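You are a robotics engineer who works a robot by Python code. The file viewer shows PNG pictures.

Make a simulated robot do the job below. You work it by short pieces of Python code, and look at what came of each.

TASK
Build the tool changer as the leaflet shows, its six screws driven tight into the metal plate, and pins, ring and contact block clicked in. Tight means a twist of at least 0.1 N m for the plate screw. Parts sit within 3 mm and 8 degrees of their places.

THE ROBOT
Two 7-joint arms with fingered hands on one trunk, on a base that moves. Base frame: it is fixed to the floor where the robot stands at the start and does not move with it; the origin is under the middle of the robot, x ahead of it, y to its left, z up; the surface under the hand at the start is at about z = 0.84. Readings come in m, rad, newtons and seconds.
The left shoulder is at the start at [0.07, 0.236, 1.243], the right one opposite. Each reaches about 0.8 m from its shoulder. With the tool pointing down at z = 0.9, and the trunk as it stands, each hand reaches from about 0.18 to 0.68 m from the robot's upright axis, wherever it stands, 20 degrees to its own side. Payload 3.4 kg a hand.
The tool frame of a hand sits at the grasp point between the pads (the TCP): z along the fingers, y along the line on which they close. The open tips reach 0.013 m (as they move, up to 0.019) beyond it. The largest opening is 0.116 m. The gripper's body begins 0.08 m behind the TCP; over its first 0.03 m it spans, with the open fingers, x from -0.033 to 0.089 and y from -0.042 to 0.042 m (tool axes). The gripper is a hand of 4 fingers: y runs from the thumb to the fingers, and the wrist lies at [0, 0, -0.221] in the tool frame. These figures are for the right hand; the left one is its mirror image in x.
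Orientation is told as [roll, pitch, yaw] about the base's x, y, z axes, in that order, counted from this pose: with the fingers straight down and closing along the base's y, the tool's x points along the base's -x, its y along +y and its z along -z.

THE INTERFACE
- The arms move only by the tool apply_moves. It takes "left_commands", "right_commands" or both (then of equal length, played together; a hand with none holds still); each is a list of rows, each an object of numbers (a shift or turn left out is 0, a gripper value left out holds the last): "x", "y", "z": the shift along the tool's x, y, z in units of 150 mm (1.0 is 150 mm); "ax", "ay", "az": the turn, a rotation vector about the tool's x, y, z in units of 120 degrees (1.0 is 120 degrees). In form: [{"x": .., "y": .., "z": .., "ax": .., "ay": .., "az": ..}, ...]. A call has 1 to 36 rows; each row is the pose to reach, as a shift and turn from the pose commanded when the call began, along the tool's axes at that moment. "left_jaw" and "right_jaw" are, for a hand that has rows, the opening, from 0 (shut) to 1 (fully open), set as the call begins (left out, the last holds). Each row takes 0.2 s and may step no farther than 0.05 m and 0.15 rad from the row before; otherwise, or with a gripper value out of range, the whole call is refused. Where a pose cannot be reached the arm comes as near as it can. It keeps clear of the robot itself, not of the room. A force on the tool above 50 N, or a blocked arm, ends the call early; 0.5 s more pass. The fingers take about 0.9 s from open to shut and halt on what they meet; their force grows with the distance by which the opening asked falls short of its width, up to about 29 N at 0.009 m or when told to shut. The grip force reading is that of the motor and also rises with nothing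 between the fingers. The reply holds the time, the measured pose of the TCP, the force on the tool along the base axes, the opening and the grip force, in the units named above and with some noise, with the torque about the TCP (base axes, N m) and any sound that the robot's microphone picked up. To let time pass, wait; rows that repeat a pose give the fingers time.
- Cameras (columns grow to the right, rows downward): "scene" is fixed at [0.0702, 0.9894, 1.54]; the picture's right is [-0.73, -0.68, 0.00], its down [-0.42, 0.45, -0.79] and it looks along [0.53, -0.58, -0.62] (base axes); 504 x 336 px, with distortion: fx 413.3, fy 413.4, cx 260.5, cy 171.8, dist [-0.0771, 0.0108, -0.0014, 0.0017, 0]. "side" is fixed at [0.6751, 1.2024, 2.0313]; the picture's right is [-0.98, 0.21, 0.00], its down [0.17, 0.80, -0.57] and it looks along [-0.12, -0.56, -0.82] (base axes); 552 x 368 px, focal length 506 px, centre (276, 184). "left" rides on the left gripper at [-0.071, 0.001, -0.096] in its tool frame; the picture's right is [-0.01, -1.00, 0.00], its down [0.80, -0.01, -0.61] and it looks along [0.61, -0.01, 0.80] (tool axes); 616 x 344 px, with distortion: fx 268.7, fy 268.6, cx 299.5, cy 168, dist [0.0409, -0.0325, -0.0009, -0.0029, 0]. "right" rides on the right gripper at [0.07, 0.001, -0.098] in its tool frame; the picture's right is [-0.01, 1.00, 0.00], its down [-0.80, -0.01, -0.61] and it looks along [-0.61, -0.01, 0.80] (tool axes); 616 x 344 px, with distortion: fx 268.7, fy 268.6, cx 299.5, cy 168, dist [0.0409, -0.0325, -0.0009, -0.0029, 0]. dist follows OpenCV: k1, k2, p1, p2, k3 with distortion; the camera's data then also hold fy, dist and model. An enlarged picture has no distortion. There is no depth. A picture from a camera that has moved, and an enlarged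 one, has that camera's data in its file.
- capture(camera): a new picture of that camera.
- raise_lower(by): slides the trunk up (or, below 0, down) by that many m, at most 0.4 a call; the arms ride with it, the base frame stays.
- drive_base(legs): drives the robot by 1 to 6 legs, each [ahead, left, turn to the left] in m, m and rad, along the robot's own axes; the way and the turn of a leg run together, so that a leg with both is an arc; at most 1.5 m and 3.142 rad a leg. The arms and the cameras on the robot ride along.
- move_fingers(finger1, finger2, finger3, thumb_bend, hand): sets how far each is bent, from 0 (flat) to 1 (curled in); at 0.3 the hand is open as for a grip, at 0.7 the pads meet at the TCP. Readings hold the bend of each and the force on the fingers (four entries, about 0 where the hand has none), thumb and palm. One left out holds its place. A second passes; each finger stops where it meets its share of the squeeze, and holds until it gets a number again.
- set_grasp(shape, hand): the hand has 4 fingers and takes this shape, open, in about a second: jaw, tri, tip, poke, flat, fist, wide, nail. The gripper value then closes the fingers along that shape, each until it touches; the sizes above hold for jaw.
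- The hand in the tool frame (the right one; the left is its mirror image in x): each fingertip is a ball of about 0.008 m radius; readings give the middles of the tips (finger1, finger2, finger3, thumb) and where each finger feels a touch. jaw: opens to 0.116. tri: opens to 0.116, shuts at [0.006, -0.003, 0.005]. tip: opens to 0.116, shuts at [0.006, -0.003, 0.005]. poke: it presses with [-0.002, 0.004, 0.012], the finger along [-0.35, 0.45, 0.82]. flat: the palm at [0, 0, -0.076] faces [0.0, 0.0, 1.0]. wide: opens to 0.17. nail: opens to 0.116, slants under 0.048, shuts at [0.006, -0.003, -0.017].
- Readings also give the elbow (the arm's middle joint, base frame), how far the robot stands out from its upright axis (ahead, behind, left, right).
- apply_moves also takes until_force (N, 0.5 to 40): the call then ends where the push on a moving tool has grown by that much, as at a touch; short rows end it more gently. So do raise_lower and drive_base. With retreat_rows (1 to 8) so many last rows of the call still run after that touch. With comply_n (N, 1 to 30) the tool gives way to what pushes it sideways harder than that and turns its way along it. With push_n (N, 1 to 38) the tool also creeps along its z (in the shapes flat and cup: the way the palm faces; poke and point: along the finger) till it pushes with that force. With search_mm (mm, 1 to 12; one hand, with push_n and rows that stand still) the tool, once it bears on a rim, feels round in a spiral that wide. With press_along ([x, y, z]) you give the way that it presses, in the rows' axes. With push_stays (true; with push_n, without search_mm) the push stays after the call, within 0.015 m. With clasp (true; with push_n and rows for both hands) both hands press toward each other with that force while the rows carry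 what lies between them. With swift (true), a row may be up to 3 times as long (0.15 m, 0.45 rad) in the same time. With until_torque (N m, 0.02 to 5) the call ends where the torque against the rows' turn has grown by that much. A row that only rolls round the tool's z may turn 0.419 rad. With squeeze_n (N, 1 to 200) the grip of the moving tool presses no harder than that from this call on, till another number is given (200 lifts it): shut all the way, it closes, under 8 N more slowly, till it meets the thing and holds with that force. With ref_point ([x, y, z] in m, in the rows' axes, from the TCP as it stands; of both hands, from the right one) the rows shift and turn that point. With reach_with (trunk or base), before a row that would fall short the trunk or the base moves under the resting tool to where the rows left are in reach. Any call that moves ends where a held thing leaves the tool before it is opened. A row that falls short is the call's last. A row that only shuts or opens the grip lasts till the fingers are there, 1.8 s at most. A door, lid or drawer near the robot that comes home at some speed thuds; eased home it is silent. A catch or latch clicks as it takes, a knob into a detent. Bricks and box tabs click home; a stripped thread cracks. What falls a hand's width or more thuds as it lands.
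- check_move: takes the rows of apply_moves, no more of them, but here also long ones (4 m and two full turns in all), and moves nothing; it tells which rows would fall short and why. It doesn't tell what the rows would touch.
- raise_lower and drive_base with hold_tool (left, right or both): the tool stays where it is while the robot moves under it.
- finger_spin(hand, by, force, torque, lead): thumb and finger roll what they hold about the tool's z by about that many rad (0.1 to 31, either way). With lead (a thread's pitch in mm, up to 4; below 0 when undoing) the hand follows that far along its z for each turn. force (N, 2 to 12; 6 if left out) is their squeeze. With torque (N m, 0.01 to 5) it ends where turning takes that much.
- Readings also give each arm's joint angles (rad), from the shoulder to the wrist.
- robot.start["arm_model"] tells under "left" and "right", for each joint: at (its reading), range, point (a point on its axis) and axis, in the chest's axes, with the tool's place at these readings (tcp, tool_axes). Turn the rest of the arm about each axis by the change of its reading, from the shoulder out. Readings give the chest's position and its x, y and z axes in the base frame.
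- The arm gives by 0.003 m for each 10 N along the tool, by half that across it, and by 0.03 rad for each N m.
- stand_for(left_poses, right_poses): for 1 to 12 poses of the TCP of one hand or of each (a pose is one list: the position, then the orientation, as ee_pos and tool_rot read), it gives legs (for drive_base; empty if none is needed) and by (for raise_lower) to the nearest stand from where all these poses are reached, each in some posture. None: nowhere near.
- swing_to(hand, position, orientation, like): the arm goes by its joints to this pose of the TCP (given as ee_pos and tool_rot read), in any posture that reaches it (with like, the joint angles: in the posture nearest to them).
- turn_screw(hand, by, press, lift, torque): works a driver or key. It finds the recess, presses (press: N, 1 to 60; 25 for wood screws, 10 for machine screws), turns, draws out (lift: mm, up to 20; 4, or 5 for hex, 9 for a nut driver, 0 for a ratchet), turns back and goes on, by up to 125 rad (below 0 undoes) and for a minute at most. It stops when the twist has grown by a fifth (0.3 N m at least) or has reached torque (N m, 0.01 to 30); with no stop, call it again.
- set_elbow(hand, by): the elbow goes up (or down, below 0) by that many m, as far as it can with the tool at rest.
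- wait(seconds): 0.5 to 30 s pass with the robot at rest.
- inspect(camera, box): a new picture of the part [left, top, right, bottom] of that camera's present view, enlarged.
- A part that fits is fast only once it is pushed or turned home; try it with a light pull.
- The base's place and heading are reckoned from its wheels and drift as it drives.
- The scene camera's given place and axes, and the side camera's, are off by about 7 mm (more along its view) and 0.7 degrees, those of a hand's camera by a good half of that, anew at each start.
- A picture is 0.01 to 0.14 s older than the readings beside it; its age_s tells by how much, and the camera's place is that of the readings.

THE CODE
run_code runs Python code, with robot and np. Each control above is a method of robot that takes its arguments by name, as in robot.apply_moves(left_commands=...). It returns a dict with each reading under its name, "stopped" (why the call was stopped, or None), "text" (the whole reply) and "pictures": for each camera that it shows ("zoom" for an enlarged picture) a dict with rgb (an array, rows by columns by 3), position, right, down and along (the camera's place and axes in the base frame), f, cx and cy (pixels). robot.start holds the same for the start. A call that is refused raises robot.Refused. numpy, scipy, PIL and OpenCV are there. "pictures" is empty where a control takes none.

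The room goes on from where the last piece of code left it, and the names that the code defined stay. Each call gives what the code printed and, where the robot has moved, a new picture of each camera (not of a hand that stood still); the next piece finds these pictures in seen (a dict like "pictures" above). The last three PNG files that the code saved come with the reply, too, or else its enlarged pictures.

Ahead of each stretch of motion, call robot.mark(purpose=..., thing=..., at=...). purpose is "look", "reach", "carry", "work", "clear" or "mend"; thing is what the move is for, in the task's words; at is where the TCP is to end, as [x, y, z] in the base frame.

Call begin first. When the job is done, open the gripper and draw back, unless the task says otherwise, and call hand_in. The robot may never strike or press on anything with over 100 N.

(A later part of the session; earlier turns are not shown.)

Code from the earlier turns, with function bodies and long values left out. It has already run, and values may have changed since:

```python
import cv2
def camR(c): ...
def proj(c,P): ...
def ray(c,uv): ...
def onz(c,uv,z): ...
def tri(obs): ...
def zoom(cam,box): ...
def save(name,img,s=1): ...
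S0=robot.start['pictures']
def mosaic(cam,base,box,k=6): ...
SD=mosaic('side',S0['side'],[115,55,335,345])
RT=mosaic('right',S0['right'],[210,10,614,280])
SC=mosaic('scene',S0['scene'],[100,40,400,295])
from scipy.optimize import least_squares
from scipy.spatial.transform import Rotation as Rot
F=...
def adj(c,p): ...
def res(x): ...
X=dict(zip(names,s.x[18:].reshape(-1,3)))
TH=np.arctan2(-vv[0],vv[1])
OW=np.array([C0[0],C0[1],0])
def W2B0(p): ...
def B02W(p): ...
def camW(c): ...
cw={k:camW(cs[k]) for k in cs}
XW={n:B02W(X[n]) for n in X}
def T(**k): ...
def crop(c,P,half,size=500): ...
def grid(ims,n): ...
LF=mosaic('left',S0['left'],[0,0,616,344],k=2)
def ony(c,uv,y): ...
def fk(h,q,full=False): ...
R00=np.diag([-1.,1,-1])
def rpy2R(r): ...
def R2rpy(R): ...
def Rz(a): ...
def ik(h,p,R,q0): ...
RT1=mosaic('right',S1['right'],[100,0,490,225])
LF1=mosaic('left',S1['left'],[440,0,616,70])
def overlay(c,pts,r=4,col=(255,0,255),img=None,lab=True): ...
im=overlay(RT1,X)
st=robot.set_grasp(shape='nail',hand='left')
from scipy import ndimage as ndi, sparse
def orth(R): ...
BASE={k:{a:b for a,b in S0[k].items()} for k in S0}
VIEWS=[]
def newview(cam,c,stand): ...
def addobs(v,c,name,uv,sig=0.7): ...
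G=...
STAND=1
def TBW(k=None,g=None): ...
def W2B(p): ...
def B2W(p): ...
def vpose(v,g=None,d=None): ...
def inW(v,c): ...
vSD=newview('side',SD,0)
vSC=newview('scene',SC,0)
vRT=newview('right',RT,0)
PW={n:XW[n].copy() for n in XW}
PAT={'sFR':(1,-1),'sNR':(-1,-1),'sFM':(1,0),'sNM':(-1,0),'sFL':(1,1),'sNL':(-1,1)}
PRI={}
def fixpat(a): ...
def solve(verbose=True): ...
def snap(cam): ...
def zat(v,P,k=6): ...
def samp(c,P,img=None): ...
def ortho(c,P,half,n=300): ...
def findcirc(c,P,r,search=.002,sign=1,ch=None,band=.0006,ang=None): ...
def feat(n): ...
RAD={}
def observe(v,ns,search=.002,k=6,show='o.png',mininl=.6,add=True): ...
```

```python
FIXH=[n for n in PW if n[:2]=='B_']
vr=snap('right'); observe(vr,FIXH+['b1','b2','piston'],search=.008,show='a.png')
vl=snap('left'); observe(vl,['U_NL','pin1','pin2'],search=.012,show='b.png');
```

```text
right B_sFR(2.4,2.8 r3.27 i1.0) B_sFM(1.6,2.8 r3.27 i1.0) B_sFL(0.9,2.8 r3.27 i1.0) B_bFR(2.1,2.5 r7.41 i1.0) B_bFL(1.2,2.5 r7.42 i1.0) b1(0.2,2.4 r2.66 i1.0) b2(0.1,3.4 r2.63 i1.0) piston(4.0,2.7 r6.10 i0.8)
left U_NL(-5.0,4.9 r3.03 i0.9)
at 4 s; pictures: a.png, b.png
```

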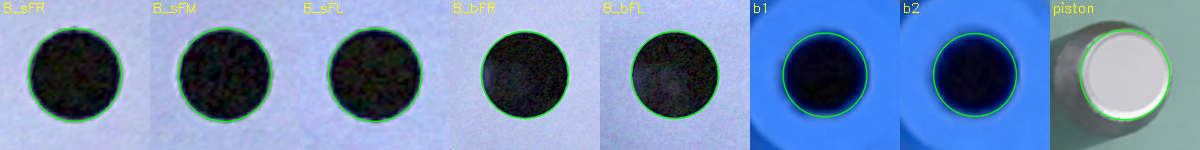

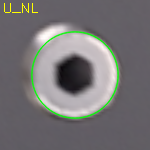

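```python
RAD.update({'B_s':.00327,'B_b':.0074,'b1':.00265,'b2':.00265,'b3':.00265,'b4':.00265})
for v,c in ((vSD,SD),(vSC,SC),(vRT,RT)):
    cc=inW(v,c); msg=[]
    for n in list(v['obs']):
        if feat(n) is None or n[:2] in('U_','T_') : continue
        r,sg=feat(n); r=RAD.get(n,RAD.get(n[:3],r))
        f=findcirc(cc,PW[n],r,.0006,sg,ch=2 if n in('b1','b2','b3','b4') else (0 if n=='ring' else None))
        if f and f['inl']>.7:
            addobs(v,cc,n,f['uv'],.35 if n[:2] in('B_','P_') else .6); msg.append('%s r%.2f'%(n,f['r']*1000))
    print(v['cam'],msg)
solve()
# balls as spheres
def findball(c,P,r,search=.002,ang=None):
    P=np.asarray(P,float); a=P-c['position']; D=np.linalg.norm(a); a/=D
    x=np.cross(a,[0,1.,0.1]);x/=np.linalg.norm(x);y=np.cross(a,x); R=np.array([x,y,a])
    d=dict(c); d['position']=R@(c['position']-P)
    for k in('right','down','along'): d[k]=R@c[k]
    return d,R
RT1b=mosaic('right',vr['c'],[400,30,480,100]); LF1b=mosaic('left',vl['c'],[440,10,616,70])
save('a.png',overlay(inW(vr,RT1b),PW,r=2),2); save('b.png',overlay(inW(vl,LF1b),PW))
```

```text
side ['B_sFR r3.09', 'B_sNR r3.09', 'B_sFM r3.10', 'B_sNM r3.12', 'B_sFL r3.15', 'B_sNL r3.14', 'B_pR r5.08', 'B_pL r5.13', 'B_bFR r7.25', 'B_bNR r7.26', 'B_bFL r7.28', 'B_bNL r7.28', 'B_c r20.36', 'P_sFR r3.01', 'P_sNR r3.02', 'P_sFM r3.06', 'P_sNM r3.03', 'P_sFL r2.99', 'P_sNL r3.05', 'P_pR r4.92', 'P_pL r4.94', 'P_bFR r7.53', 'P_bFL r7.60', 'P_bNL r7.56', 'pin1 r2.58', 'pin2 r2.60', 'b1 r2.56', 'b2 r2.60', 'b3 r2.68', 'b4 r2.54', 'piston r5.79', 'ring r8.34']
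scene ['B_sFR r3.26', 'B_sNR r3.20', 'B_sFM r3.20', 'B_sNM r3.24', 'B_sFL r3.24', 'B_sNL r3.22', 'B_pR r5.23', 'B_pL r5.25', 'B_bFR r7.41', 'B_bNR r7.41', 'B_bFL r7.40', 'B_bNL r7.40', 'B_c r20.46', 'P_sFR r3.24', 'P_sNR r3.28', 'P_sFM r3.26', 'P_sNM r3.25', 'P_sFL r3.26', 'P_sNL r3.21', 'P_pR r5.22', 'P_pL r5.19', 'P_bNR r7.70', 'P_bFL r7.72', 'P_bNL r7.77', 'pin1 r2.74', 'pin2 r2.73', 'b1 r2.59', 'b2 r2.57', 'b3 r2.61', 'piston r6.33', 'ring r8.42']
right ['B_sFR r3.27', 'B_sNR r3.30', 'B_sNM r3.27', 'B_sNL r3.28', 'B_pR r5.26', 'B_pL r5.28', 'P_sFR r3.38', 'P_sNR r3.34', 'P_sFM r3.40', 'P_sNM r3.40', 'P_sFL r3.38', 'P_sNL r3.41', 'P_pR r5.26', 'P_pL r5.29', 'P_bFR r7.84', 'P_bNR r7.84', 'P_bFL r7.85', 'P_bNL r7.87', 'pin1 r2.80', 'pin2 r2.85', 'b1 r2.55', 'b2 r2.54', 'b3 r2.54', 'b4 r2.61', 'piston r6.13']
pat [ 43.2155  54.2215  22.1075  31.125   54.2272 900.7344] 
heL [ 1.0337 -0.2814 -1.3134 -0.8393 -2.0282 -0.3991] heR [ 0.5821  0.1714 -1.0451 -4.1345  0.5384 -3.3084] 
stand [ 0.5699  0.3352  0.      0.     -0.      0.216 ]
1 scene 55 rms 0.42 [] [0. 0. 0. 0. 0. 0.]
2 right 47 rms 0.31 [] [ 0.  -0.   0.1 -0.   0.1 -0.2]
3 right 8 rms 0.31 [] [-0.   0.  -0.1  0.1  0.2 -0. ]
4 left 1 rms 0.01 [] [ 0.  -0.   0.  -0.1 -0.1  0. ]
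at 4 s; pictures: a.png, b.png
```

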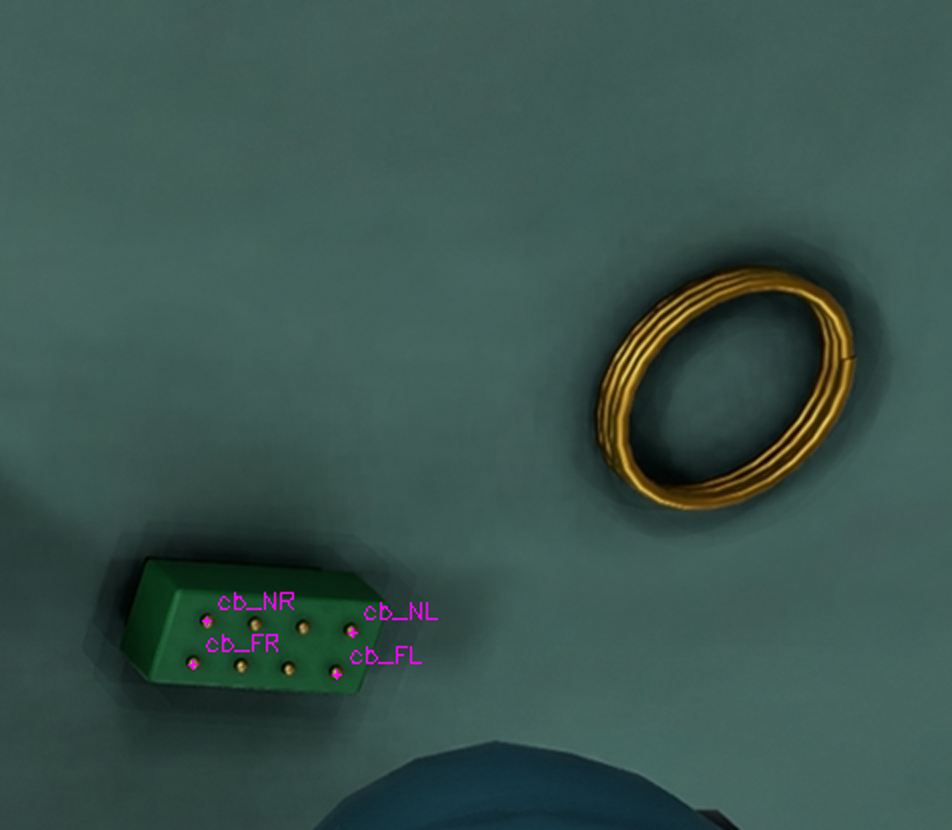

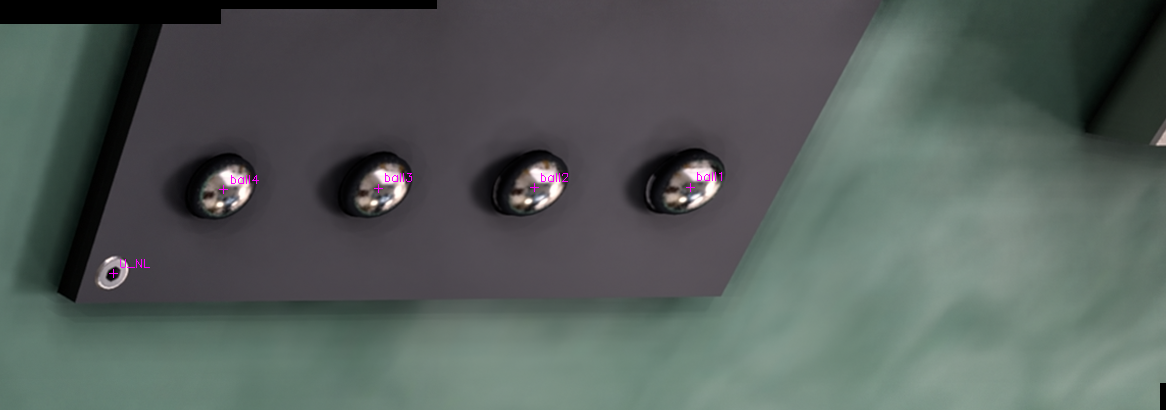

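```python
from scipy.interpolate import BSpline
def poseW(h,s_=None):
    s_=s_ or st; R,t=TBW(); return B2W(s_[h+'_ee_pos']),R.T@rpy2R(s_[h+'_tool_rot'])
def ori(yaw,tilt=0,taz=180):
    """yaw about W z; tilt: the wrist leans by tilt deg toward azimuth taz"""
    ax=np.array([-np.sin(np.radians(taz)),np.cos(np.radians(taz)),0])
    return Rot.from_rotvec(ax*np.radians(tilt)).as_matrix()@Rz(yaw)@R00
def mkpath(p0,R0,wps,R1=None,v=.2,w=.6,rad=.05,rspan=(0,1),nmin=2,hold=0):
    P=[np.array(p0)]+[np.array(x,float) for x in wps]; pts=[P[0]]
    for i in range(1,len(P)-1):
        a,b,c=P[i-1],P[i],P[i+1]; la,lc=np.linalg.norm(a-b),np.linalg.norm(c-b)
        ra=min(rad,la*(.7 if i==1 else .5)); rc=min(rad,lc*(.7 if i==len(P)-2 else .5))
        A=b+(a-b)/la*ra;C=b+(c-b)/lc*rc
        pts+=[(1-t)**2*A+2*t*(1-t)*b+t*t*C for t in np.linspace(0,1,15)]
    pts=np.array(pts+[P[-1]]); S=np.r_[0,np.cumsum(np.linalg.norm(np.diff(pts,axis=0),axis=1)+1e-12)]
    rv=np.zeros(3) if R1 is None else Rot.from_matrix(R1@R0.T).as_rotvec()
    n=max(nmin,int(np.ceil(S[-1]/(v*.2)*1.3)))
    while True:
        t=np.linspace(0,1,401); vel=np.minimum(1,np.minimum(t/.2,(1-t)/.28)); s_=np.cumsum(vel); s_=(s_-s_[0])/(s_[-1]-s_[0])
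        s_=np.interp(np.arange(1,n+1)/n,t,s_)
        pp=np.stack([np.interp(s_*S[-1],S,pts[:,k]) for k in range(3)],1)
        f=np.clip((s_-rspan[0])/(rspan[1]-rspan[0]),0,1)
        if np.max(np.diff(np.r_[0,f]))*np.linalg.norm(rv)<=w*.2 or n>=36: break
        n+=1
    out=[(p,Rot.from_rotvec(rv*k).as_matrix()@R0) for p,k in zip(pp,f)]
    return out+[out[-1]]*hold
def torows(p0,R0,path):
    rows=[]
    for p,R in path:
        d=R0.T@(p-p0)/.15; r=Rot.from_matrix(R0.T@R).as_rotvec()/np.radians(120)
        rows.append(dict(x=float(d[0]),y=float(d[1]),z=float(d[2]),ax=float(r[0]),ay=float(r[1]),az=float(r[2])))
    return rows
def rep(h):
    p,R=poseW(h); Rw,_=TBW(); known=set(robot.start)
    print(h,'t',st['t'],'W',np.round(p*1000,1),'rpy',np.round(np.degrees(R2rpy(R)),2),'F',np.round(np.array(st[h+'_force'])@Rw,1),'T',np.round(np.array(st[h+'_wrist_torque'])@Rw,2),'w',st[h+'_gripper_width'],'ff',st[h+'_finger forces'],'stop',st['stopped'])
    print('   tips',np.round(np.array(st[h+'_fingertips'])*1000,1).tolist(),'q',st[h+'_joint angles'],'elbow',np.round(B2W(st[h+'_elbow']),2),'chest z',st['chest position'][2])
    for l in st['text'].split('\n'):
        if l.split(':')[0] not in known: print('   >',l)
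def go(h,wps,R1=None,width=None,check=False,quiet=False,v=.2,w=.6,rad=.05,rspan=(0,1),nmin=2,hold=0,**kw):
    global st
    p0,R0=poseW(h); path=mkpath(p0,R0,wps,R1,v,w,rad,rspan,nmin,hold); rows=torows(p0,R0,path)
    if check: print(len(rows),'rows',robot.check_move(**{h+'_commands':rows})['text']); return
    a={h+'_commands':rows}
    if width is not None: a[h+'_jaw']=float(np.clip(width/.116,0,1))
    st=robot.apply_moves(**a,**kw)
    if not quiet: rep(h)
    return st
def still(h,n=1,width=None,**kw):
    global st
    a={h+'_commands':[dict(x=0.)]*n}
    if width is not None: a[h+'_jaw']=float(np.clip(width/.116,0,1))
    st=robot.apply_moves(**a,**kw); rep(h); return st
def mark(purpose,thing,p): robot.mark(purpose=purpose,thing=thing,at=[round(float(x),4) for x in W2B(p)])
# spring centre from three views
cr=inW(vr,RT1b)
sp,e=tri([(inW(vSD,SD),(919,1602)),(inW(vSC,SC),(290,1442)),(cr,(726/2,388/2))]); print(sp,e)
for n,uv in dict(cb_NR=(207,621),cb_FR=(193,663),cb_NL=(351,630),cb_FL=(336,672)).items(): addobs(vr,cr,n,np.array(uv)/2-.25,.7)
R1=ori(-15); tgt=sp-R1@[-.006,-.003,0]; tgt[2]=.885
go('left',[tgt+[0,0,.07],tgt],R1,check=True)
mark('reach','spring',[tgt[0],tgt[1],.835])
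go('left',[tgt+[0,0,.07],tgt],R1,width=.047,rspan=(0,.8))
```

```text
[0.1267 0.4281 0.8376] [0.0002 0.0002 0.0001]
11 rows every row is in reach
left fingertips at the last pose, as now bent (base frame): [[0.615, 0.848, 0.88], [0.577, 0.849, 0.88], [0.571, 0.717, 0.88], [0.609, 0.716, 0.88]]
left t 7.1 W [118.2 432.6 885.8] rpy [  0.23   0.   -14.84] F [ 0.3  0.  -0.3] T [ 0.02  0.02 -0.02] w 0.0472 ff [0.0, 0.0, 0.0, 0.0, 0.0, 0.1] stop None
   tips [[-19.3, 28.0, -14.0], [18.7, 28.1, -13.8], [19.6, -28.4, -14.4], [-19.4, -28.3, -14.1]] q [0.785, 1.035, -0.93, 1.534, -1.946, 1.491, -1.428] elbow [-0.17  0.52  1.14] chest z 1.2437
   > left joints allow a turn about the tool's z of: [1.571, -4.887]
at 7 s; pictures: scene, left, side
```

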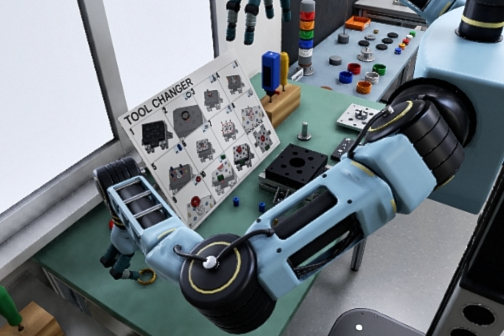

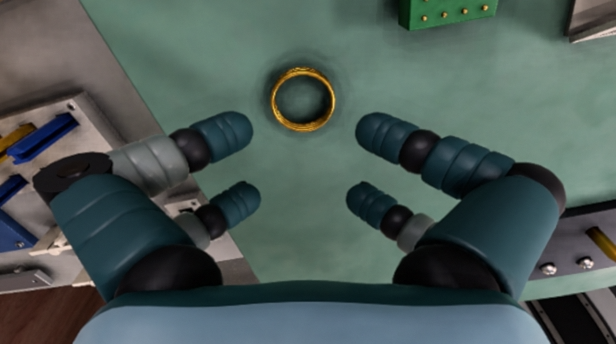

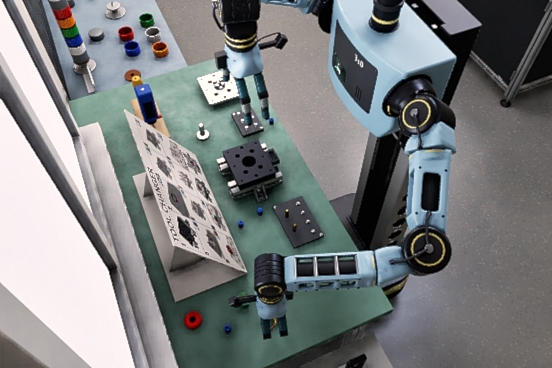

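```python
vl=snap('left')
def tipsW(h,s_=None):
    p,R=poseW(h,s_); return p+np.array((s_ or st)[h+'_fingertips'])@R.T
def drawball(c,im,P,r,col=(255,0,255)):
    P=np.asarray(P); a=P-c['position']; D=np.linalg.norm(a); a=a/D; x=np.cross(a,[0.3,1,0.1]);x/=np.linalg.norm(x);y=np.cross(a,x)
    t=np.linspace(0,2*np.pi,60)[:,None]; q=P-a*r*r/D+r*np.sqrt(1-r*r/D/D)*(np.cos(t)*x+np.sin(t)*y)
    cv2.polylines(im,[np.round(proj(c,q)*16).astype(np.int32)],True,col,1,cv2.LINE_AA,4)
def drawcirc(c,im,P,r,col=(0,255,255),ax=(0,0,1.)):
    ax=np.array(ax,float); x=np.cross(ax,[0.3,1,0.1]);x/=np.linalg.norm(x);y=np.cross(ax,x)
    t=np.linspace(0,2*np.pi,60)[:,None]; q=np.asarray(P)+r*(np.cos(t)*x+np.sin(t)*y)
    cv2.polylines(im,[np.round(proj(c,q)*16).astype(np.int32)],True,col,1,cv2.LINE_AA,4)
def mos(v,box,k): return inW(v,mosaic(v['cam'],v.get('c',BASE[v['cam']]),box,k))
m=mos(vl,[170,0,520,250],4); im=m['rgb'].copy()
for p in tipsW('left'): drawball(m,im,p,.008)
drawcirc(m,im,sp+[0,0,.003],.0175)
save('a.png',overlay(m,PW,img=im))
ims=[]
for v in (vSC,vSD):
    c=zat(v,poseW('left')[0]-[0,0,.005]); im=c['rgb'].copy()
    for p in tipsW('left'): drawball(c,im,p,.008)
    ims.append(cv2.resize(im,(756,504),interpolation=cv2.INTER_CUBIC))
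save('b.png',np.hstack(ims))
```

```text
at 7 s; pictures: a.png, b.png
```

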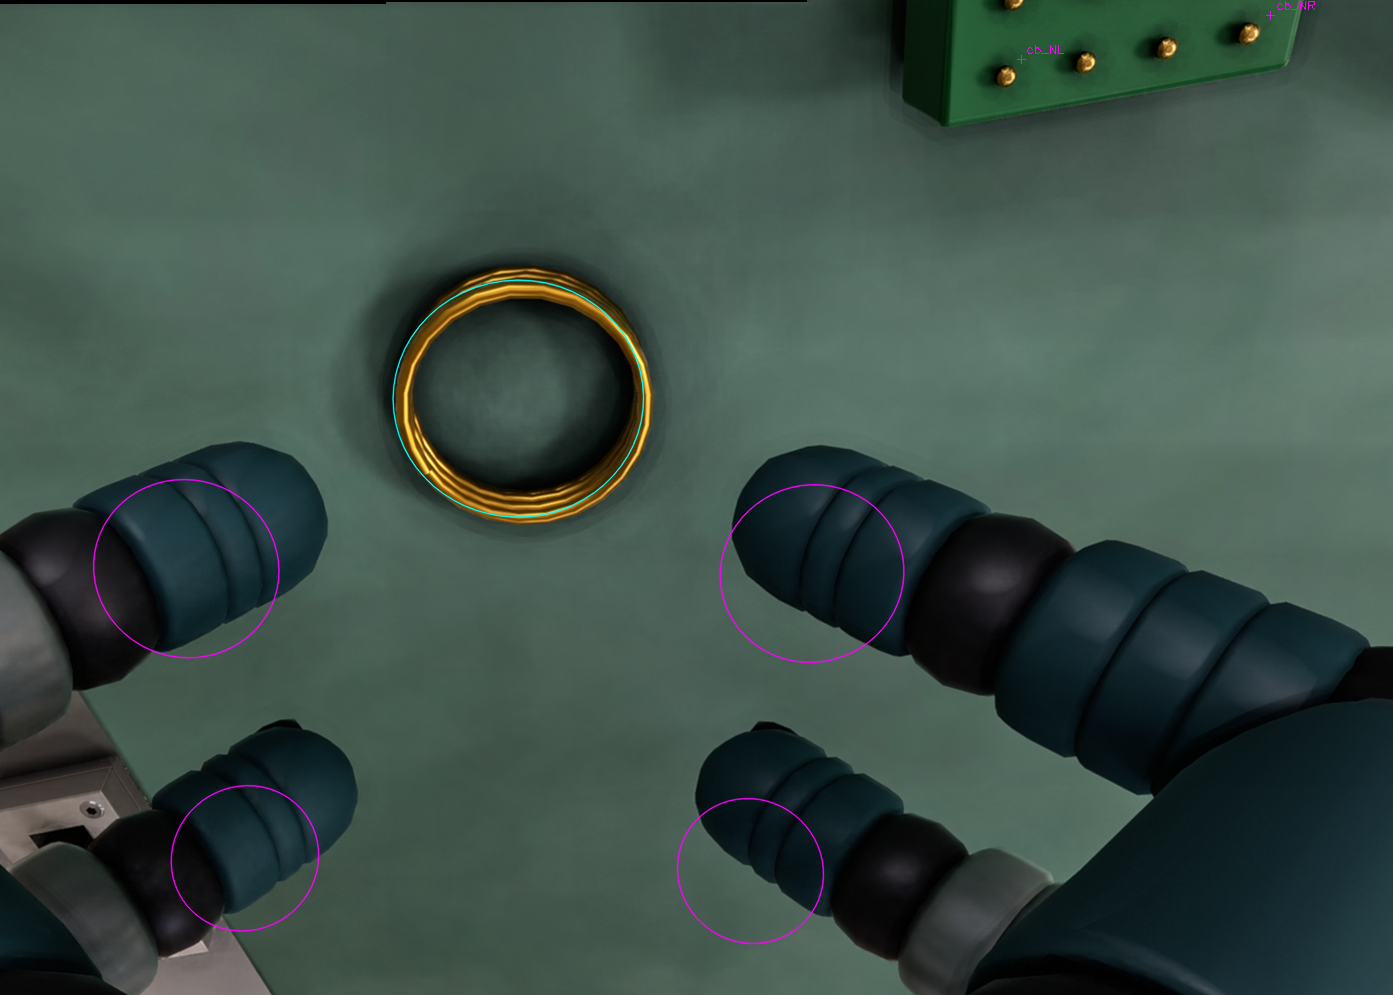

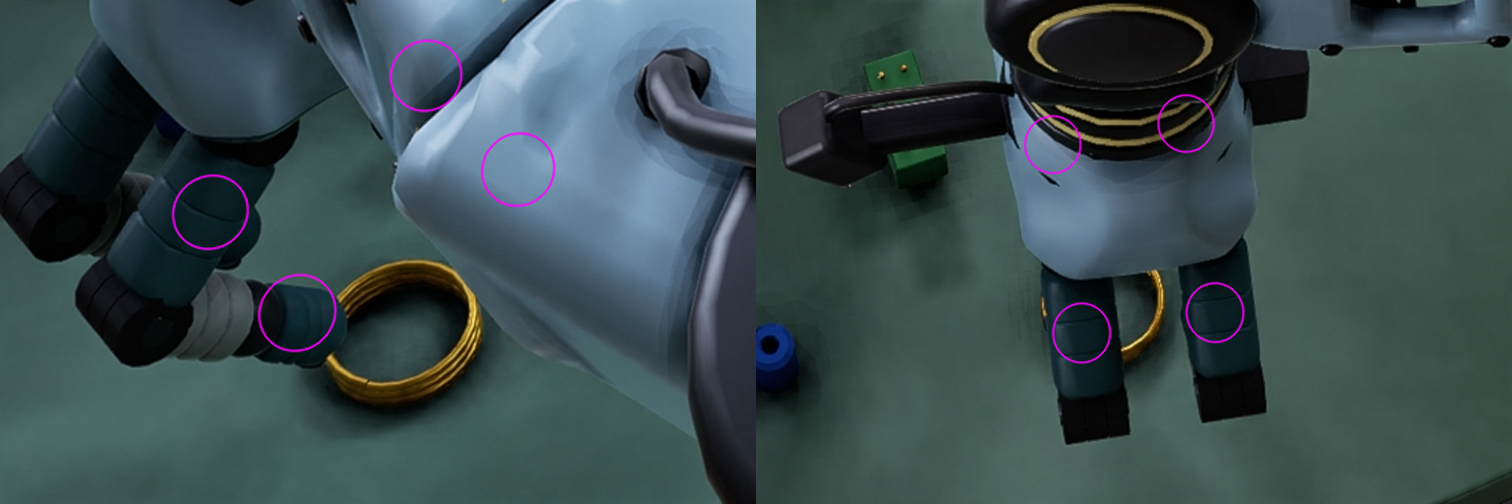

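```python
from scipy.spatial import ConvexHull
def score(c,kind):
    im=cv2.GaussianBlur(c['rgb'].astype(np.float32),(0,0),.8); r,g,b=im[...,0],im[...,1],im[...,2]
    if kind=='gold': return (r-b-0.15*g-6)
    if kind=='blue': return (b-1.5*g-4)
    if kind=='red': return (r-1.3*g-6)
    if kind=='green': return (g-1.45*np.maximum(r,b)-2)
def contour(c,kind,P,rmax):
    sc_=score(c,kind); m=(sc_>0).astype(np.uint8); u=proj(c,P); D=np.linalg.norm(np.asarray(P)-c['position'])
    roi=np.zeros_like(m); cv2.circle(roi,(int(u[0]),int(u[1])),int(rmax/D*c['f']*1.15),1,-1); m&=roi
    m=cv2.morphologyEx(m,cv2.MORPH_OPEN,np.ones((3,3),np.uint8)); m=cv2.morphologyEx(m,cv2.MORPH_CLOSE,np.ones((5,5),np.uint8))
    cs_,_=cv2.findContours(m,cv2.RETR_EXTERNAL,cv2.CHAIN_APPROX_NONE)
    cs_=[k for k in cs_ if len(k)>.15*max(len(q) for q in cs_)]
    return np.vstack([k[:,0] for k in cs_]).astype(float)
def solid(prof,P,tilt=(0,0),n=72):
    t=np.linspace(0,2*np.pi,n,endpoint=False); pts=np.vstack([np.c_[r*np.cos(t),r*np.sin(t),np.full(n,z)] for r,z in prof])
    return pts@Rot.from_rotvec([tilt[0],tilt[1],0]).as_matrix().T+P
def sdist(c,pts,E):
    h=ConvexHull(proj(c,pts)); return (E@h.equations[:,:2].T+h.equations[:,2]).max(1)
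def fitsolid(cE,prof,P,sig=(.01,.01,1e-5,1e-4,1e-4),tilt=(0,0),gen=None):
    sig=np.array(sig); x0=np.r_[P,tilt]; gen=gen or (lambda x:solid(prof,x[:3],x[3:5]))
    def res(y):
        x=x0+y*sig; pts=gen(x)
        return np.r_[np.concatenate([sdist(c,pts,E[::max(1,len(E)//250)])*.5 for c,E in cE]),y]
    y=np.zeros(len(sig))
    for fs in (10,2,.5): y=least_squares(res,y,loss='cauchy',f_scale=fs,x_scale='jac').x
    x=x0+y*sig; return x,[float((abs(sdist(c,gen(x),E))<1.5).mean()) for c,E in cE]
def showfit(c,pts,E=None,pad=60,size=420):
    im=c['rgb'].copy(); q=proj(c,pts); h=q[ConvexHull(q).vertices]
    if E is not None: im[E[:,1].astype(int),E[:,0].astype(int)]=(255,0,255)
    cv2.polylines(im,[np.round(h*16).astype(np.int32)],True,(0,255,255),1,cv2.LINE_AA,4)
    ce=(q.max(0)+q.min(0))/2; hf=(q.max(0)-q.min(0)).max()*.65
    M=np.array([[size/2/hf,0,size/2-ce[0]*size/2/hf],[0,size/2/hf,size/2-ce[1]*size/2/hf]]); return cv2.warpAffine(im,M,(size,size),flags=cv2.INTER_CUBIC)
SPR=[(.0177,-.004),(.0184,-.0033),(.0184,.0033),(.0177,.004)]
PW['spring']=sp.copy(); ims=[]
for v,c in ((vSD,inW(vSD,SD)),(vSC,inW(vSC,SC)),(vr,cr),(vl,m)):
    E=contour(c,'gold',sp,.024); x,q=fitsolid([(c,E)],SPR,sp); print(x,q); addobs(v,c,'spring',proj(c,x[:3]),1.0); ims.append(showfit(c,solid(SPR,x[:3]),E))
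save('a.png',grid(ims,4))
addobs(vl,m,'cb_NL',(1006,76),2);addobs(vl,m,'cb_NR',(1249,33),2)
m2=mos(vl,[470,200,616,344],3); save('b.png',overlay(m2,PW),2)
```

```text
[ 0.1269  0.4279  0.8376 -0.      0.    ] [0.9962825278810409]
[ 0.1268  0.4281  0.8376 -0.     -0.    ] [0.9967532467532467]
[ 0.1268  0.4276  0.8376  0.     -0.    ] [0.8869565217391304]
[ 0.1247  0.4277  0.8348 -0.      0.    ] [0.989159891598916]
at 7 s; pictures: a.png, b.png
```

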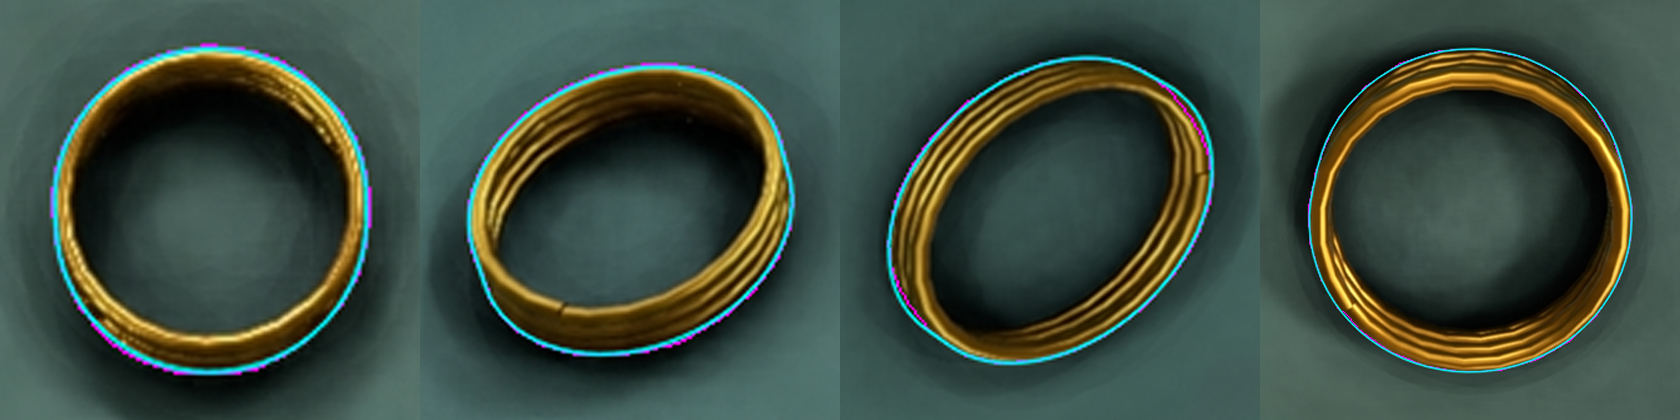

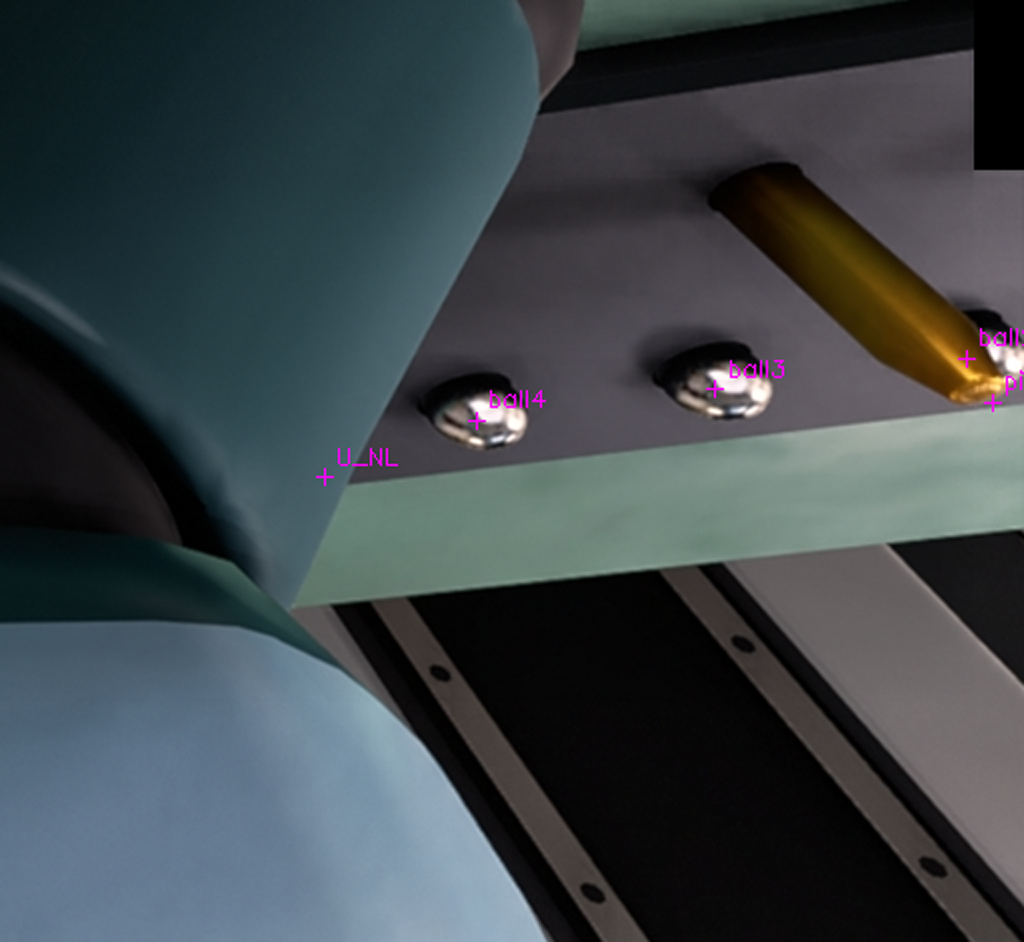

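```python
def mount(h,s_,c):
    R=rpy2R(s_[h+'_tool_rot']); return R.T@(c['position']-np.array(s_[h+'_ee_pos'])),orth(camR(c))@R
for h,s_,c in (('left',robot.start,S0['left']),('right',robot.start,S0['right']),('left',st,vl['c']),('left',st,st['pictures']['left'])):
    p,R=mount(h,s_,c); print(h,p*1000,R.ravel())
print(vl['c']['position'],st['pictures']['left']['position'],seen['left']['position'])
addobs(vl,m2,'pin2',(977/2,386/2),1.5);addobs(vl,m2,'ball3',(720/2,381/2),2);addobs(vl,m2,'ball4',(480/2,411/2),2)
mr=mos(vr,[40,80,540,260],3); save('a.png',mr['rgb']); print(mr['f'],mr['cx'],mr['cy'])
im=mr['rgb'].copy()
for p in tipsW('right'): drawball(mr,im,p,.008)
save('a.png',im)
ml=inW(VIEWS[4],LF); ml['position'],(ml['right'],ml['down'],ml['along'])=LF['position'],camR(LF)
im=LF['rgb'].copy()
for p in np.array(robot.start['left_ee_pos'])+np.array(robot.start['left_fingertips'])@rpy2R(robot.start['left_tool_rot']).T: drawball(LF,im,p,.008)
save('b.png',im[150:550,200:1100],1.7)
```

```text
Traceback (most recent call last):
  File "code19", line 4, in <module>
    for h,s_,c in (('left',robot.start,S0['left']),('right',robot.start,S0['right']),('left',st,vl['c']),('left',st,st['pictures']['left'])):
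                                                                                                                    ~~~~~~~~~~~~~~^^^^^^^^
KeyError: 'left'
at 7 s; pictures: none, as the robot has not moved
```

```python
for h,s_,c in (('left',robot.start,S0['left']),('right',robot.start,S0['right']),('left',st,vl['c']),('right',st,robot.capture(camera='right')['pictures']['right'])):
    p,R=mount(h,s_,c); print(h,p*1000,R.ravel())
print(vl['c']['position'],seen['left']['position'])
addobs(vl,m2,'pin2',(977/2,386/2),1.5);addobs(vl,m2,'ball3',(720/2,381/2),2);addobs(vl,m2,'ball4',(480/2,411/2),2)
mr=mosaic('right',robot.capture(camera='right')['pictures']['right'],[40,80,540,260],3)
im=mr['rgb'].copy()
for p in W2B(tipsW('right')): drawball(mr,im,p,.008)
save('a.png',im)
im=LF['rgb'].copy()
for p in np.array(robot.start['left_ee_pos'])+np.array(robot.start['left_fingertips'])@rpy2R(robot.start['left_tool_rot']).T: drawball(LF,im,p,.008)
save('b.png',im[150:550,200:1100],1.7)
```

```text
left [-71.2085   1.3    -95.8426] [-0.0086 -1.     -0.0003  0.7947 -0.0067 -0.6069  0.6069 -0.0054  0.7947]
right [ 69.8971   2.6059 -97.0356] [-0.009   1.     -0.0008 -0.7939 -0.0077 -0.608  -0.608  -0.0048  0.7939]
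left [-70.2598   0.5043 -95.9988] [-0.0099 -1.      0.0003  0.795  -0.0081 -0.6065  0.6065 -0.0058  0.7951]
right [ 69.7373   0.2417 -97.6915] [-0.0088  1.      0.0025 -0.7937 -0.0055 -0.6082 -0.6082 -0.0073  0.7937]
[0.6628 0.7802 0.9818] [0.6628 0.7802 0.9818]
at 7 s; pictures: a.png, b.png
```

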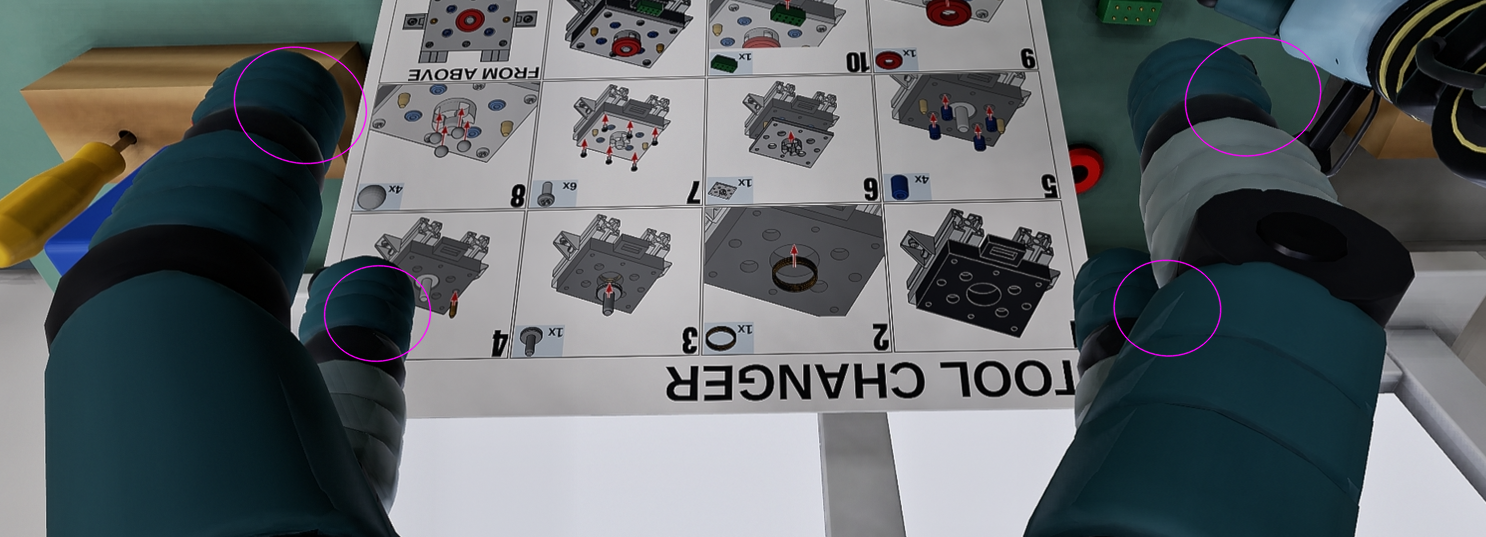

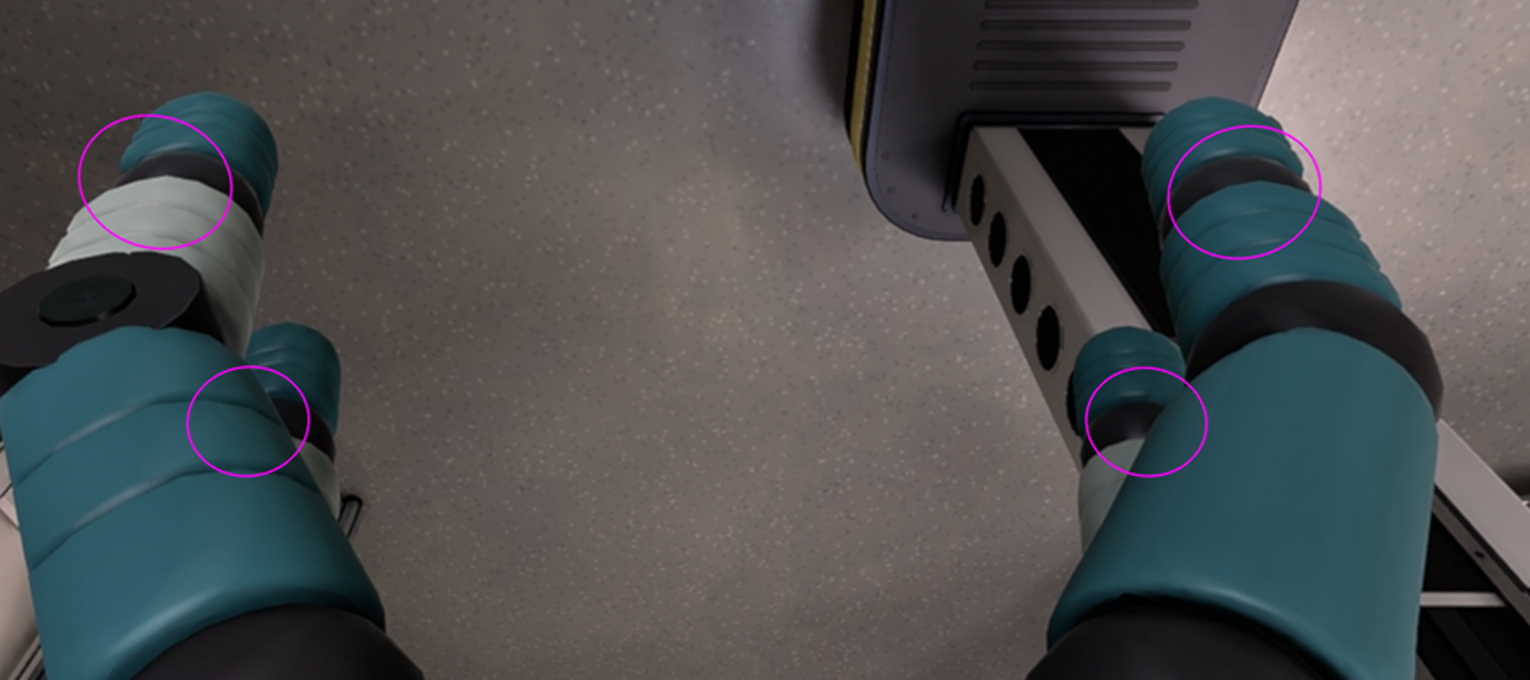

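```python
MNT={'left':(np.array([-.0708,.0009,-.0959]),orth(np.array([[-.009,-1,0],[.7948,-.0072,-.6068],[.6068,-.0055,.7948]]))),
     'right':(np.array([.0698,.0012,-.0975]),orth(np.array([[-.009,1,.0005],[-.7939,-.0068,-.608],[-.608,-.0058,.7939]])))}
def nrm(c,pts,off=(0,0),sc_=1): 
    q=np.array(pts,float)/sc_+off; return np.c_[(q-[c['cx'],c['cy']])/c['f'],np.ones(len(q))]
TIPOBS={'left':[((-19.2,28.2,-14.1),nrm(m,[(239,442),(289,453),(319,484),(327,523),(315,567)])),((-19.2,-28.2,-14.1),nrm(m,[(820,446),(772,456),(741,488),(732,530),(746,572)])),
 ((19.2,28.2,-14.1),nrm(m,[(303,728),(340,750),(357,792),(345,830)])),((19.2,-28.2,-14.1),nrm(m,[(752,729),(712,755),(696,795),(708,832)])),
 ((-19.2,66,5),nrm(LF,[(205,92),(245,103),(272,135),(277,165)],(200,150),1.7)),((19.2,66,5),nrm(LF,[(285,323),(320,333),(340,368)],(200,150),1.7)),
 ((-19.2,-66,5),nrm(LF,[(1212,97),(1172,108),(1147,138),(1142,165)],(200,150),1.7)),((19.2,-66,5),nrm(LF,[(1128,326),(1093,336),(1074,370)],(200,150),1.7))],
 'right':[((19.2,-66,5),nrm(mr,[(278,50),(315,60),(338,90),(342,115)])),((-19.2,-66,5),nrm(mr,[(365,257),(397,267),(414,297)])),((19.2,66,5),nrm(mr,[(1192,39),(1155,50),(1133,80),(1128,105)])),((-19.2,66,5),nrm(mr,[(1120,248),(1090,260),(1075,290)]))]}
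def camT(h,he=None):
    he=G['he'][h] if he is None else he; p,R=MNT[h]; return p+R.T@he[:3],Rot.from_rotvec(he[3:]).as_matrix()@R
def tipres(h,he,r=.008):
    p,R=camT(h,he); out=[]
    for P,N in TIPOBS[h]:
        d=N@R; d/=np.linalg.norm(d,axis=1,keepdims=True); out.append(np.linalg.norm(np.cross(d,np.array(P)/1000-p),axis=1)-r)
    return np.concatenate(out)
HS=np.array([.004,.004,.006,.007,.007,.007])
for h in TIPOBS:
    f=least_squares(lambda x:np.r_[tipres(h,x[:6],x[6])/.0003,x[:6]/HS,(x[6]-.008)/.0005],np.r_[np.zeros(6),.008],x_scale=.001); print(h,f.x*1000,np.round(f.fun[:-7]*.3,2))
def solve(verbose=True):
    from scipy.optimize._numdiff import approx_derivative,group_columns
    fp=fixpat(G['pat'])
    nm=[n for n in PW if n not in fp and any(n in v['obs'] for v in VIEWS)]
    hv=[v for v in VIEWS if v['cam'] in('left','right') and v['obs']]; ks=list(G['stand'])
    x0=np.r_[G['pat'],G['he']['left'],G['he']['right'],G['fix']['scene'],G['fix']['side'],np.concatenate([G['stand'][k] for k in ks]),np.concatenate([v['d'] for v in hv]),np.concatenate([PW[n] for n in nm])]
    o1=30+6*len(ks); o2=o1+6*len(hv)
    def unpack(x):
        g=dict(pat=x[:6],he={'left':x[6:12],'right':x[12:18]},fix={'scene':x[18:24],'side':x[24:30]},stand={k:x[30+6*i:36+6*i] for i,k in enumerate(ks)})
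        D={v['id']:x[o1+6*i:o1+6*i+6] for i,v in enumerate(hv)}
        P=fixpat(g['pat']); P.update(zip(nm,x[o2:].reshape(-1,3))); return g,D,P
    act=[v for v in VIEWS if v['obs']]; OB={v['id']:np.array(list(v['obs'].values())) for v in act}
    def res(x):
        g,D,P=unpack(x); r=[]
        for v in act:
            p,R=vpose(v,g,D.get(v['id'])); Q=(np.array([P[n] for n in v['obs']])-p)@R.T; ob=OB[v['id']]
            r.append(((Q[:,:2]/Q[:,2:]-ob[:,:2])/ob[:,2:]).ravel())
        for v in hv: r.append(D[v['id']]/([.0005]*3+[.0015]*3))
        for n in nm: r.append((P[n]-PRI[n][0])/PRI[n][1] if n in PRI else (P[n]-PW[n])/.05)
        for h in g['he']: r.append(g['he'][h]/HS); r.append(tipres(h,g['he'][h])/TIPSIG)
        R,t=TBW(0,g)
        for k,v in (('scene',vSC),('side',vSD)):
            p,Rc=vpose(v,g); r.append((R@p+t-v['pos'])/.006); r.append(Rot.from_matrix(Rc@R.T@v['R'].T).as_rotvec()/.011)
        for k in ks: r.append(g['stand'][k][2:5]/[.0002,.0007,.0007])
        return np.concatenate(r)
    m_=len(res(x0)); Sp=sparse.lil_matrix((m_,len(x0)),dtype=int); i=0; ni={n:j for j,n in enumerate(nm)}; hi={v['id']:j for j,v in enumerate(hv)}
    for v in act:
        cols=list({'left':range(6,12),'right':range(12,18),'scene':range(18,24),'side':range(24,30)}[v['cam']])
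        if v['id'] in hi: cols+=list(range(30+6*ks.index(v['stand']),36+6*ks.index(v['stand'])))+list(range(o1+6*hi[v['id']],o1+6*hi[v['id']]+6))
        for n in v['obs']:
            cc=cols+(list(range(o2+3*ni[n],o2+3*ni[n]+3)) if n in ni else list(range(6))); Sp[i,cc]=1;Sp[i+1,cc]=1;i+=2
    for j in range(o1,len(x0)): Sp[i,j]=1;i+=1
    Sp[i:,:o1]=1; Sp=Sp.tocsr(); grp=group_columns(Sp); x=x0.copy()
    for it in range(10):
        r=res(x); J=approx_derivative(res,x,method='2-point',abs_step=1e-7,sparsity=(Sp,grp)).toarray()
        w=1/np.sqrt(1+(r/2.)**2) if it>1 else np.ones(m_)
        dx=np.linalg.solve(J.T@(J*w[:,None])+np.eye(len(x)),-J.T@(w*r)); x+=dx
        if it>2 and abs(dx).max()<2e-5: break
    g,D,P=unpack(x); G.update({k:({a:b.copy() for a,b in val.items()} if isinstance(val,dict) else val.copy()) for k,val in g.items()})
    for v in hv: v['d']=D[v['id']].copy()
    PW.update({n:p.copy() for n,p in P.items()})
    if verbose:
        r=res(x);i=0
        print('pat',np.round(G['pat']*1000,2),'\nheL',np.round(G['he']['left']*1000,1),'heR',np.round(G['he']['right']*1000,1),'\nstand',G['stand'][STAND])
        for v in act:
            rr=r[i:i+2*len(v['obs'])].reshape(-1,2); i+=rr.size; e=np.linalg.norm(rr,axis=1)
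            if v in act[-(2 if verbose is True else verbose):]: print(v['id'],v['cam'],len(e),'rms %.2f'%np.sqrt(np.mean(e**2)),[(n,round(float(q),1)) for n,q in zip(v['obs'],e) if q>3],np.round(v['d']*1000,1))
TIPSIG=.0006
class V(dict):
    __eq__=lambda a,b:a is b
    __hash__=lambda a:id(a)
for i,v in enumerate(VIEWS): VIEWS[i]=V(v)
vSD,vSC,vRT=VIEWS[:3]; vr=VIEWS[vr['id']]; vl=VIEWS[vl['id']]
def newview(cam,c,stand):
    v=V(cam=cam,stand=stand,pos=np.array(c['position'],float),R=orth(camR(c)),obs={},id=len(VIEWS),d=np.zeros(6)); VIEWS.append(v); return v
solve(8); print(PW['spring'],PW['b1'],PW['U_NL'])
```

```text
left [ -1.3038   5.4178 -10.5054   5.8611   2.8333  -3.8345   7.642 ] [-0.02  0.23  0.36  0.2   0.39 -0.2   0.2   0.38  0.42  0.56  0.9   0.39  0.04 -0.27  0.92  0.03 -0.16 -0.37 -0.47 -0.5  -0.43 -0.02  0.1  -0.29
 -0.55 -0.59 -0.35 -0.26  0.    0.05 -0.24 -0.57]
right [ 4.0502  1.3149 -5.8041  5.7171  0.9034 -3.8711  7.615 ] [-0.18  0.02 -0.22 -0.02  0.19  0.1  -0.   -0.25 -0.01 -0.1   0.34  0.35 -0.04 -0.32]
pat [ 43.02  53.97  22.01  30.98  53.98 907.44] 
heL [-1.   6.3 -9.4 -4.1  5.1 -3. ] heR [ 3.9  2.2 -5.1 -3.8 -0.1 -3.4] 
stand [0.5682 0.3393 0.     0.0001 0.     0.2168]
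0 side 57 rms 0.50 [] [0. 0. 0. 0. 0. 0.]
1 scene 56 rms 0.43 [] [0. 0. 0. 0. 0. 0.]
2 right 47 rms 0.35 [] [ 0.   0.   0.1 -0.4  0.3 -0.3]
3 right 13 rms 0.39 [] [-0.   0.1  0.1  0.4  0.2  0.3]
4 left 1 rms 0.07 [] [ 0.2  0.  -0.   0.2 -0.4  0.3]
5 left 6 rms 0.78 [] [-0.1 -0.1 -0.2  0.1 -0.1 -0.4]
[0.1263 0.4261 0.8445] [0.024  0.1337 0.8621] [-0.0991  0.2639  0.8487]
at 7 s; pictures: none, as the robot has not moved
```

```python
def poseW(h,s_=None):
    c=robot.capture(camera=h)['pictures'][h]; p,R=MNT[h]; Rt=orth(camR(c)).T@R; pt=c['position']-Rt@p
    return B2W(pt),TBW()[0].T@Rt
def tipsW(h,s_=None):
    p,R=poseW(h); return p+np.array(st[h+'_fingertips'])@R.T
ZT=0.8405
rep('left')
tgt=np.r_[PW['spring'][:2],ZT-.001]
mark('reach','spring',tgt-[0,0,.004])
go('left',[tgt+[0,0,.02],tgt],ori(-15),v=.08)
still('left',3,push_n=3)
```

```text
left t 7.1 W [118.6 427.9 885.8] rpy [  0.24  -0.02 -14.84] F [ 0.3  0.  -0.3] T [ 0.02  0.02 -0.02] w 0.0472 ff [0.0, 0.0, 0.0, 0.0, 0.0, 0.1] stop None
   tips [[-19.3, 28.0, -14.0], [18.7, 28.1, -13.8], [19.6, -28.4, -14.4], [-19.4, -28.3, -14.1]] q [0.785, 1.035, -0.93, 1.534, -1.946, 1.491, -1.428] elbow [-0.17  0.52  1.14] chest z 1.2437
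   > left joints allow a turn about the tool's z of: [1.571, -4.887]
left t 8.4 W [127.1 425.5 838.4] rpy [ -0.47   0.   -15.21] F [-0.6  0.  -0.2] T [ 0.03 -0.01  0.  ] w 0.0472 ff [0.1, 0.0, 0.0, 0.0, 0.0, 0.1] stop None
   tips [[-19.3, 28.0, -14.0], [18.7, 28.1, -13.8], [18.7, -29.5, -13.7], [-19.4, -28.3, -14.1]] q [0.757, 0.949, -0.965, 1.395, -1.983, 1.4, -1.484] elbow [-0.16  0.5   1.12] chest z 1.2437
   > left joints allow a turn about the tool's z of: [1.571, -4.887]
left t 9.6 W [128.  424.8 836.4] rpy [ -0.38  -0.03 -15.19] F [ 0.1  0.1 -0.1] T [0.02 0.02 0.01] w 0.0472 ff [0.2, 0.3, 0.0, 0.0, 0.1, 0.1] stop None
   tips [[-19.3, 28.0, -14.0], [18.7, 28.1, -13.8], [18.7, -29.5, -13.7], [-19.4, -28.3, -14.1]] q [0.754, 0.946, -0.969, 1.389, -1.986, 1.393, -1.484] elbow [-0.16  0.5   1.12] chest z 1.2437
   > left_mean force: [0.16, -0.33, 0.38]
   > right_mean force: [0.12, -0.13, -0.09]
   > left joints allow a turn about the tool's z of: [1.571, -4.887]
at 10 s; pictures: scene, left, side
```

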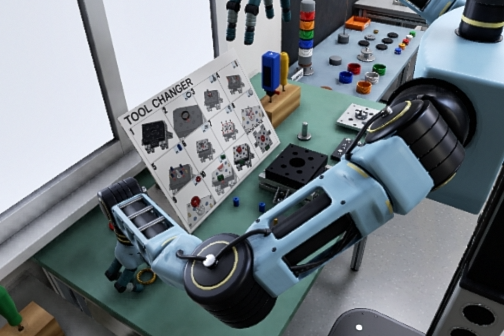

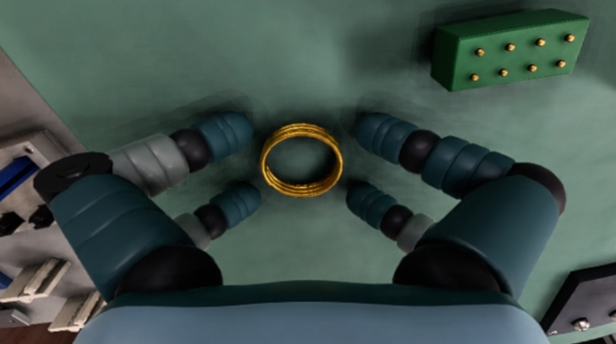

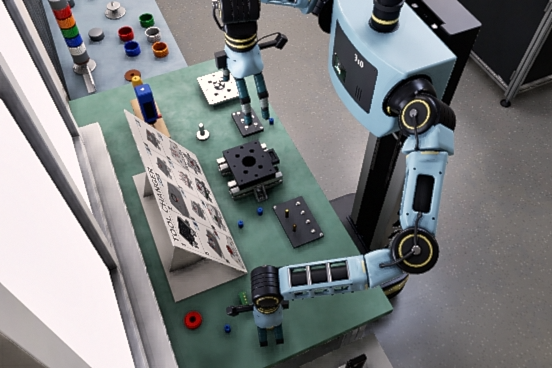

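```python
p,R=poseW('left'); d=np.r_[PW['spring'][:2]-p[:2],0]
rows=torows(p,R,[(p+d*.5,R)]+[(p+d,R)]*5)
st=robot.apply_moves(left_commands=rows,push_n=3); rep('left')
```

```text
left t 10.9 W [125.6 425.2 836.2] rpy [ -0.23   0.06 -15.2 ] F [ 0.2 -0.4  1.7] T [ 0.06  0.02 -0.03] w 0.0468 ff [0.9, 0.9, 0.9, 0.0, 0.0, 0.0] stop None
   tips [[-19.3, 28.0, -14.0], [18.7, 28.1, -13.8], [18.7, -29.5, -13.7], [-19.4, -28.3, -14.1]] q [0.75, 0.951, -0.969, 1.391, -1.984, 1.389, -1.485] elbow [-0.16  0.5   1.12] chest z 1.2428
   > left_mean force: [1.01, -0.23, 2.58]
   > left_touch: [[-0.0182, 0.0275, -0.0059], [0.0182, 0.0282, -0.0054], [0.0188, -0.0276, -0.0041], -]
   > right_mean force: [-0.02, -0.14, 0.14]
   > left joints allow a turn about the tool's z of: [1.571, -4.887]
at 11 s; pictures: scene, side
```

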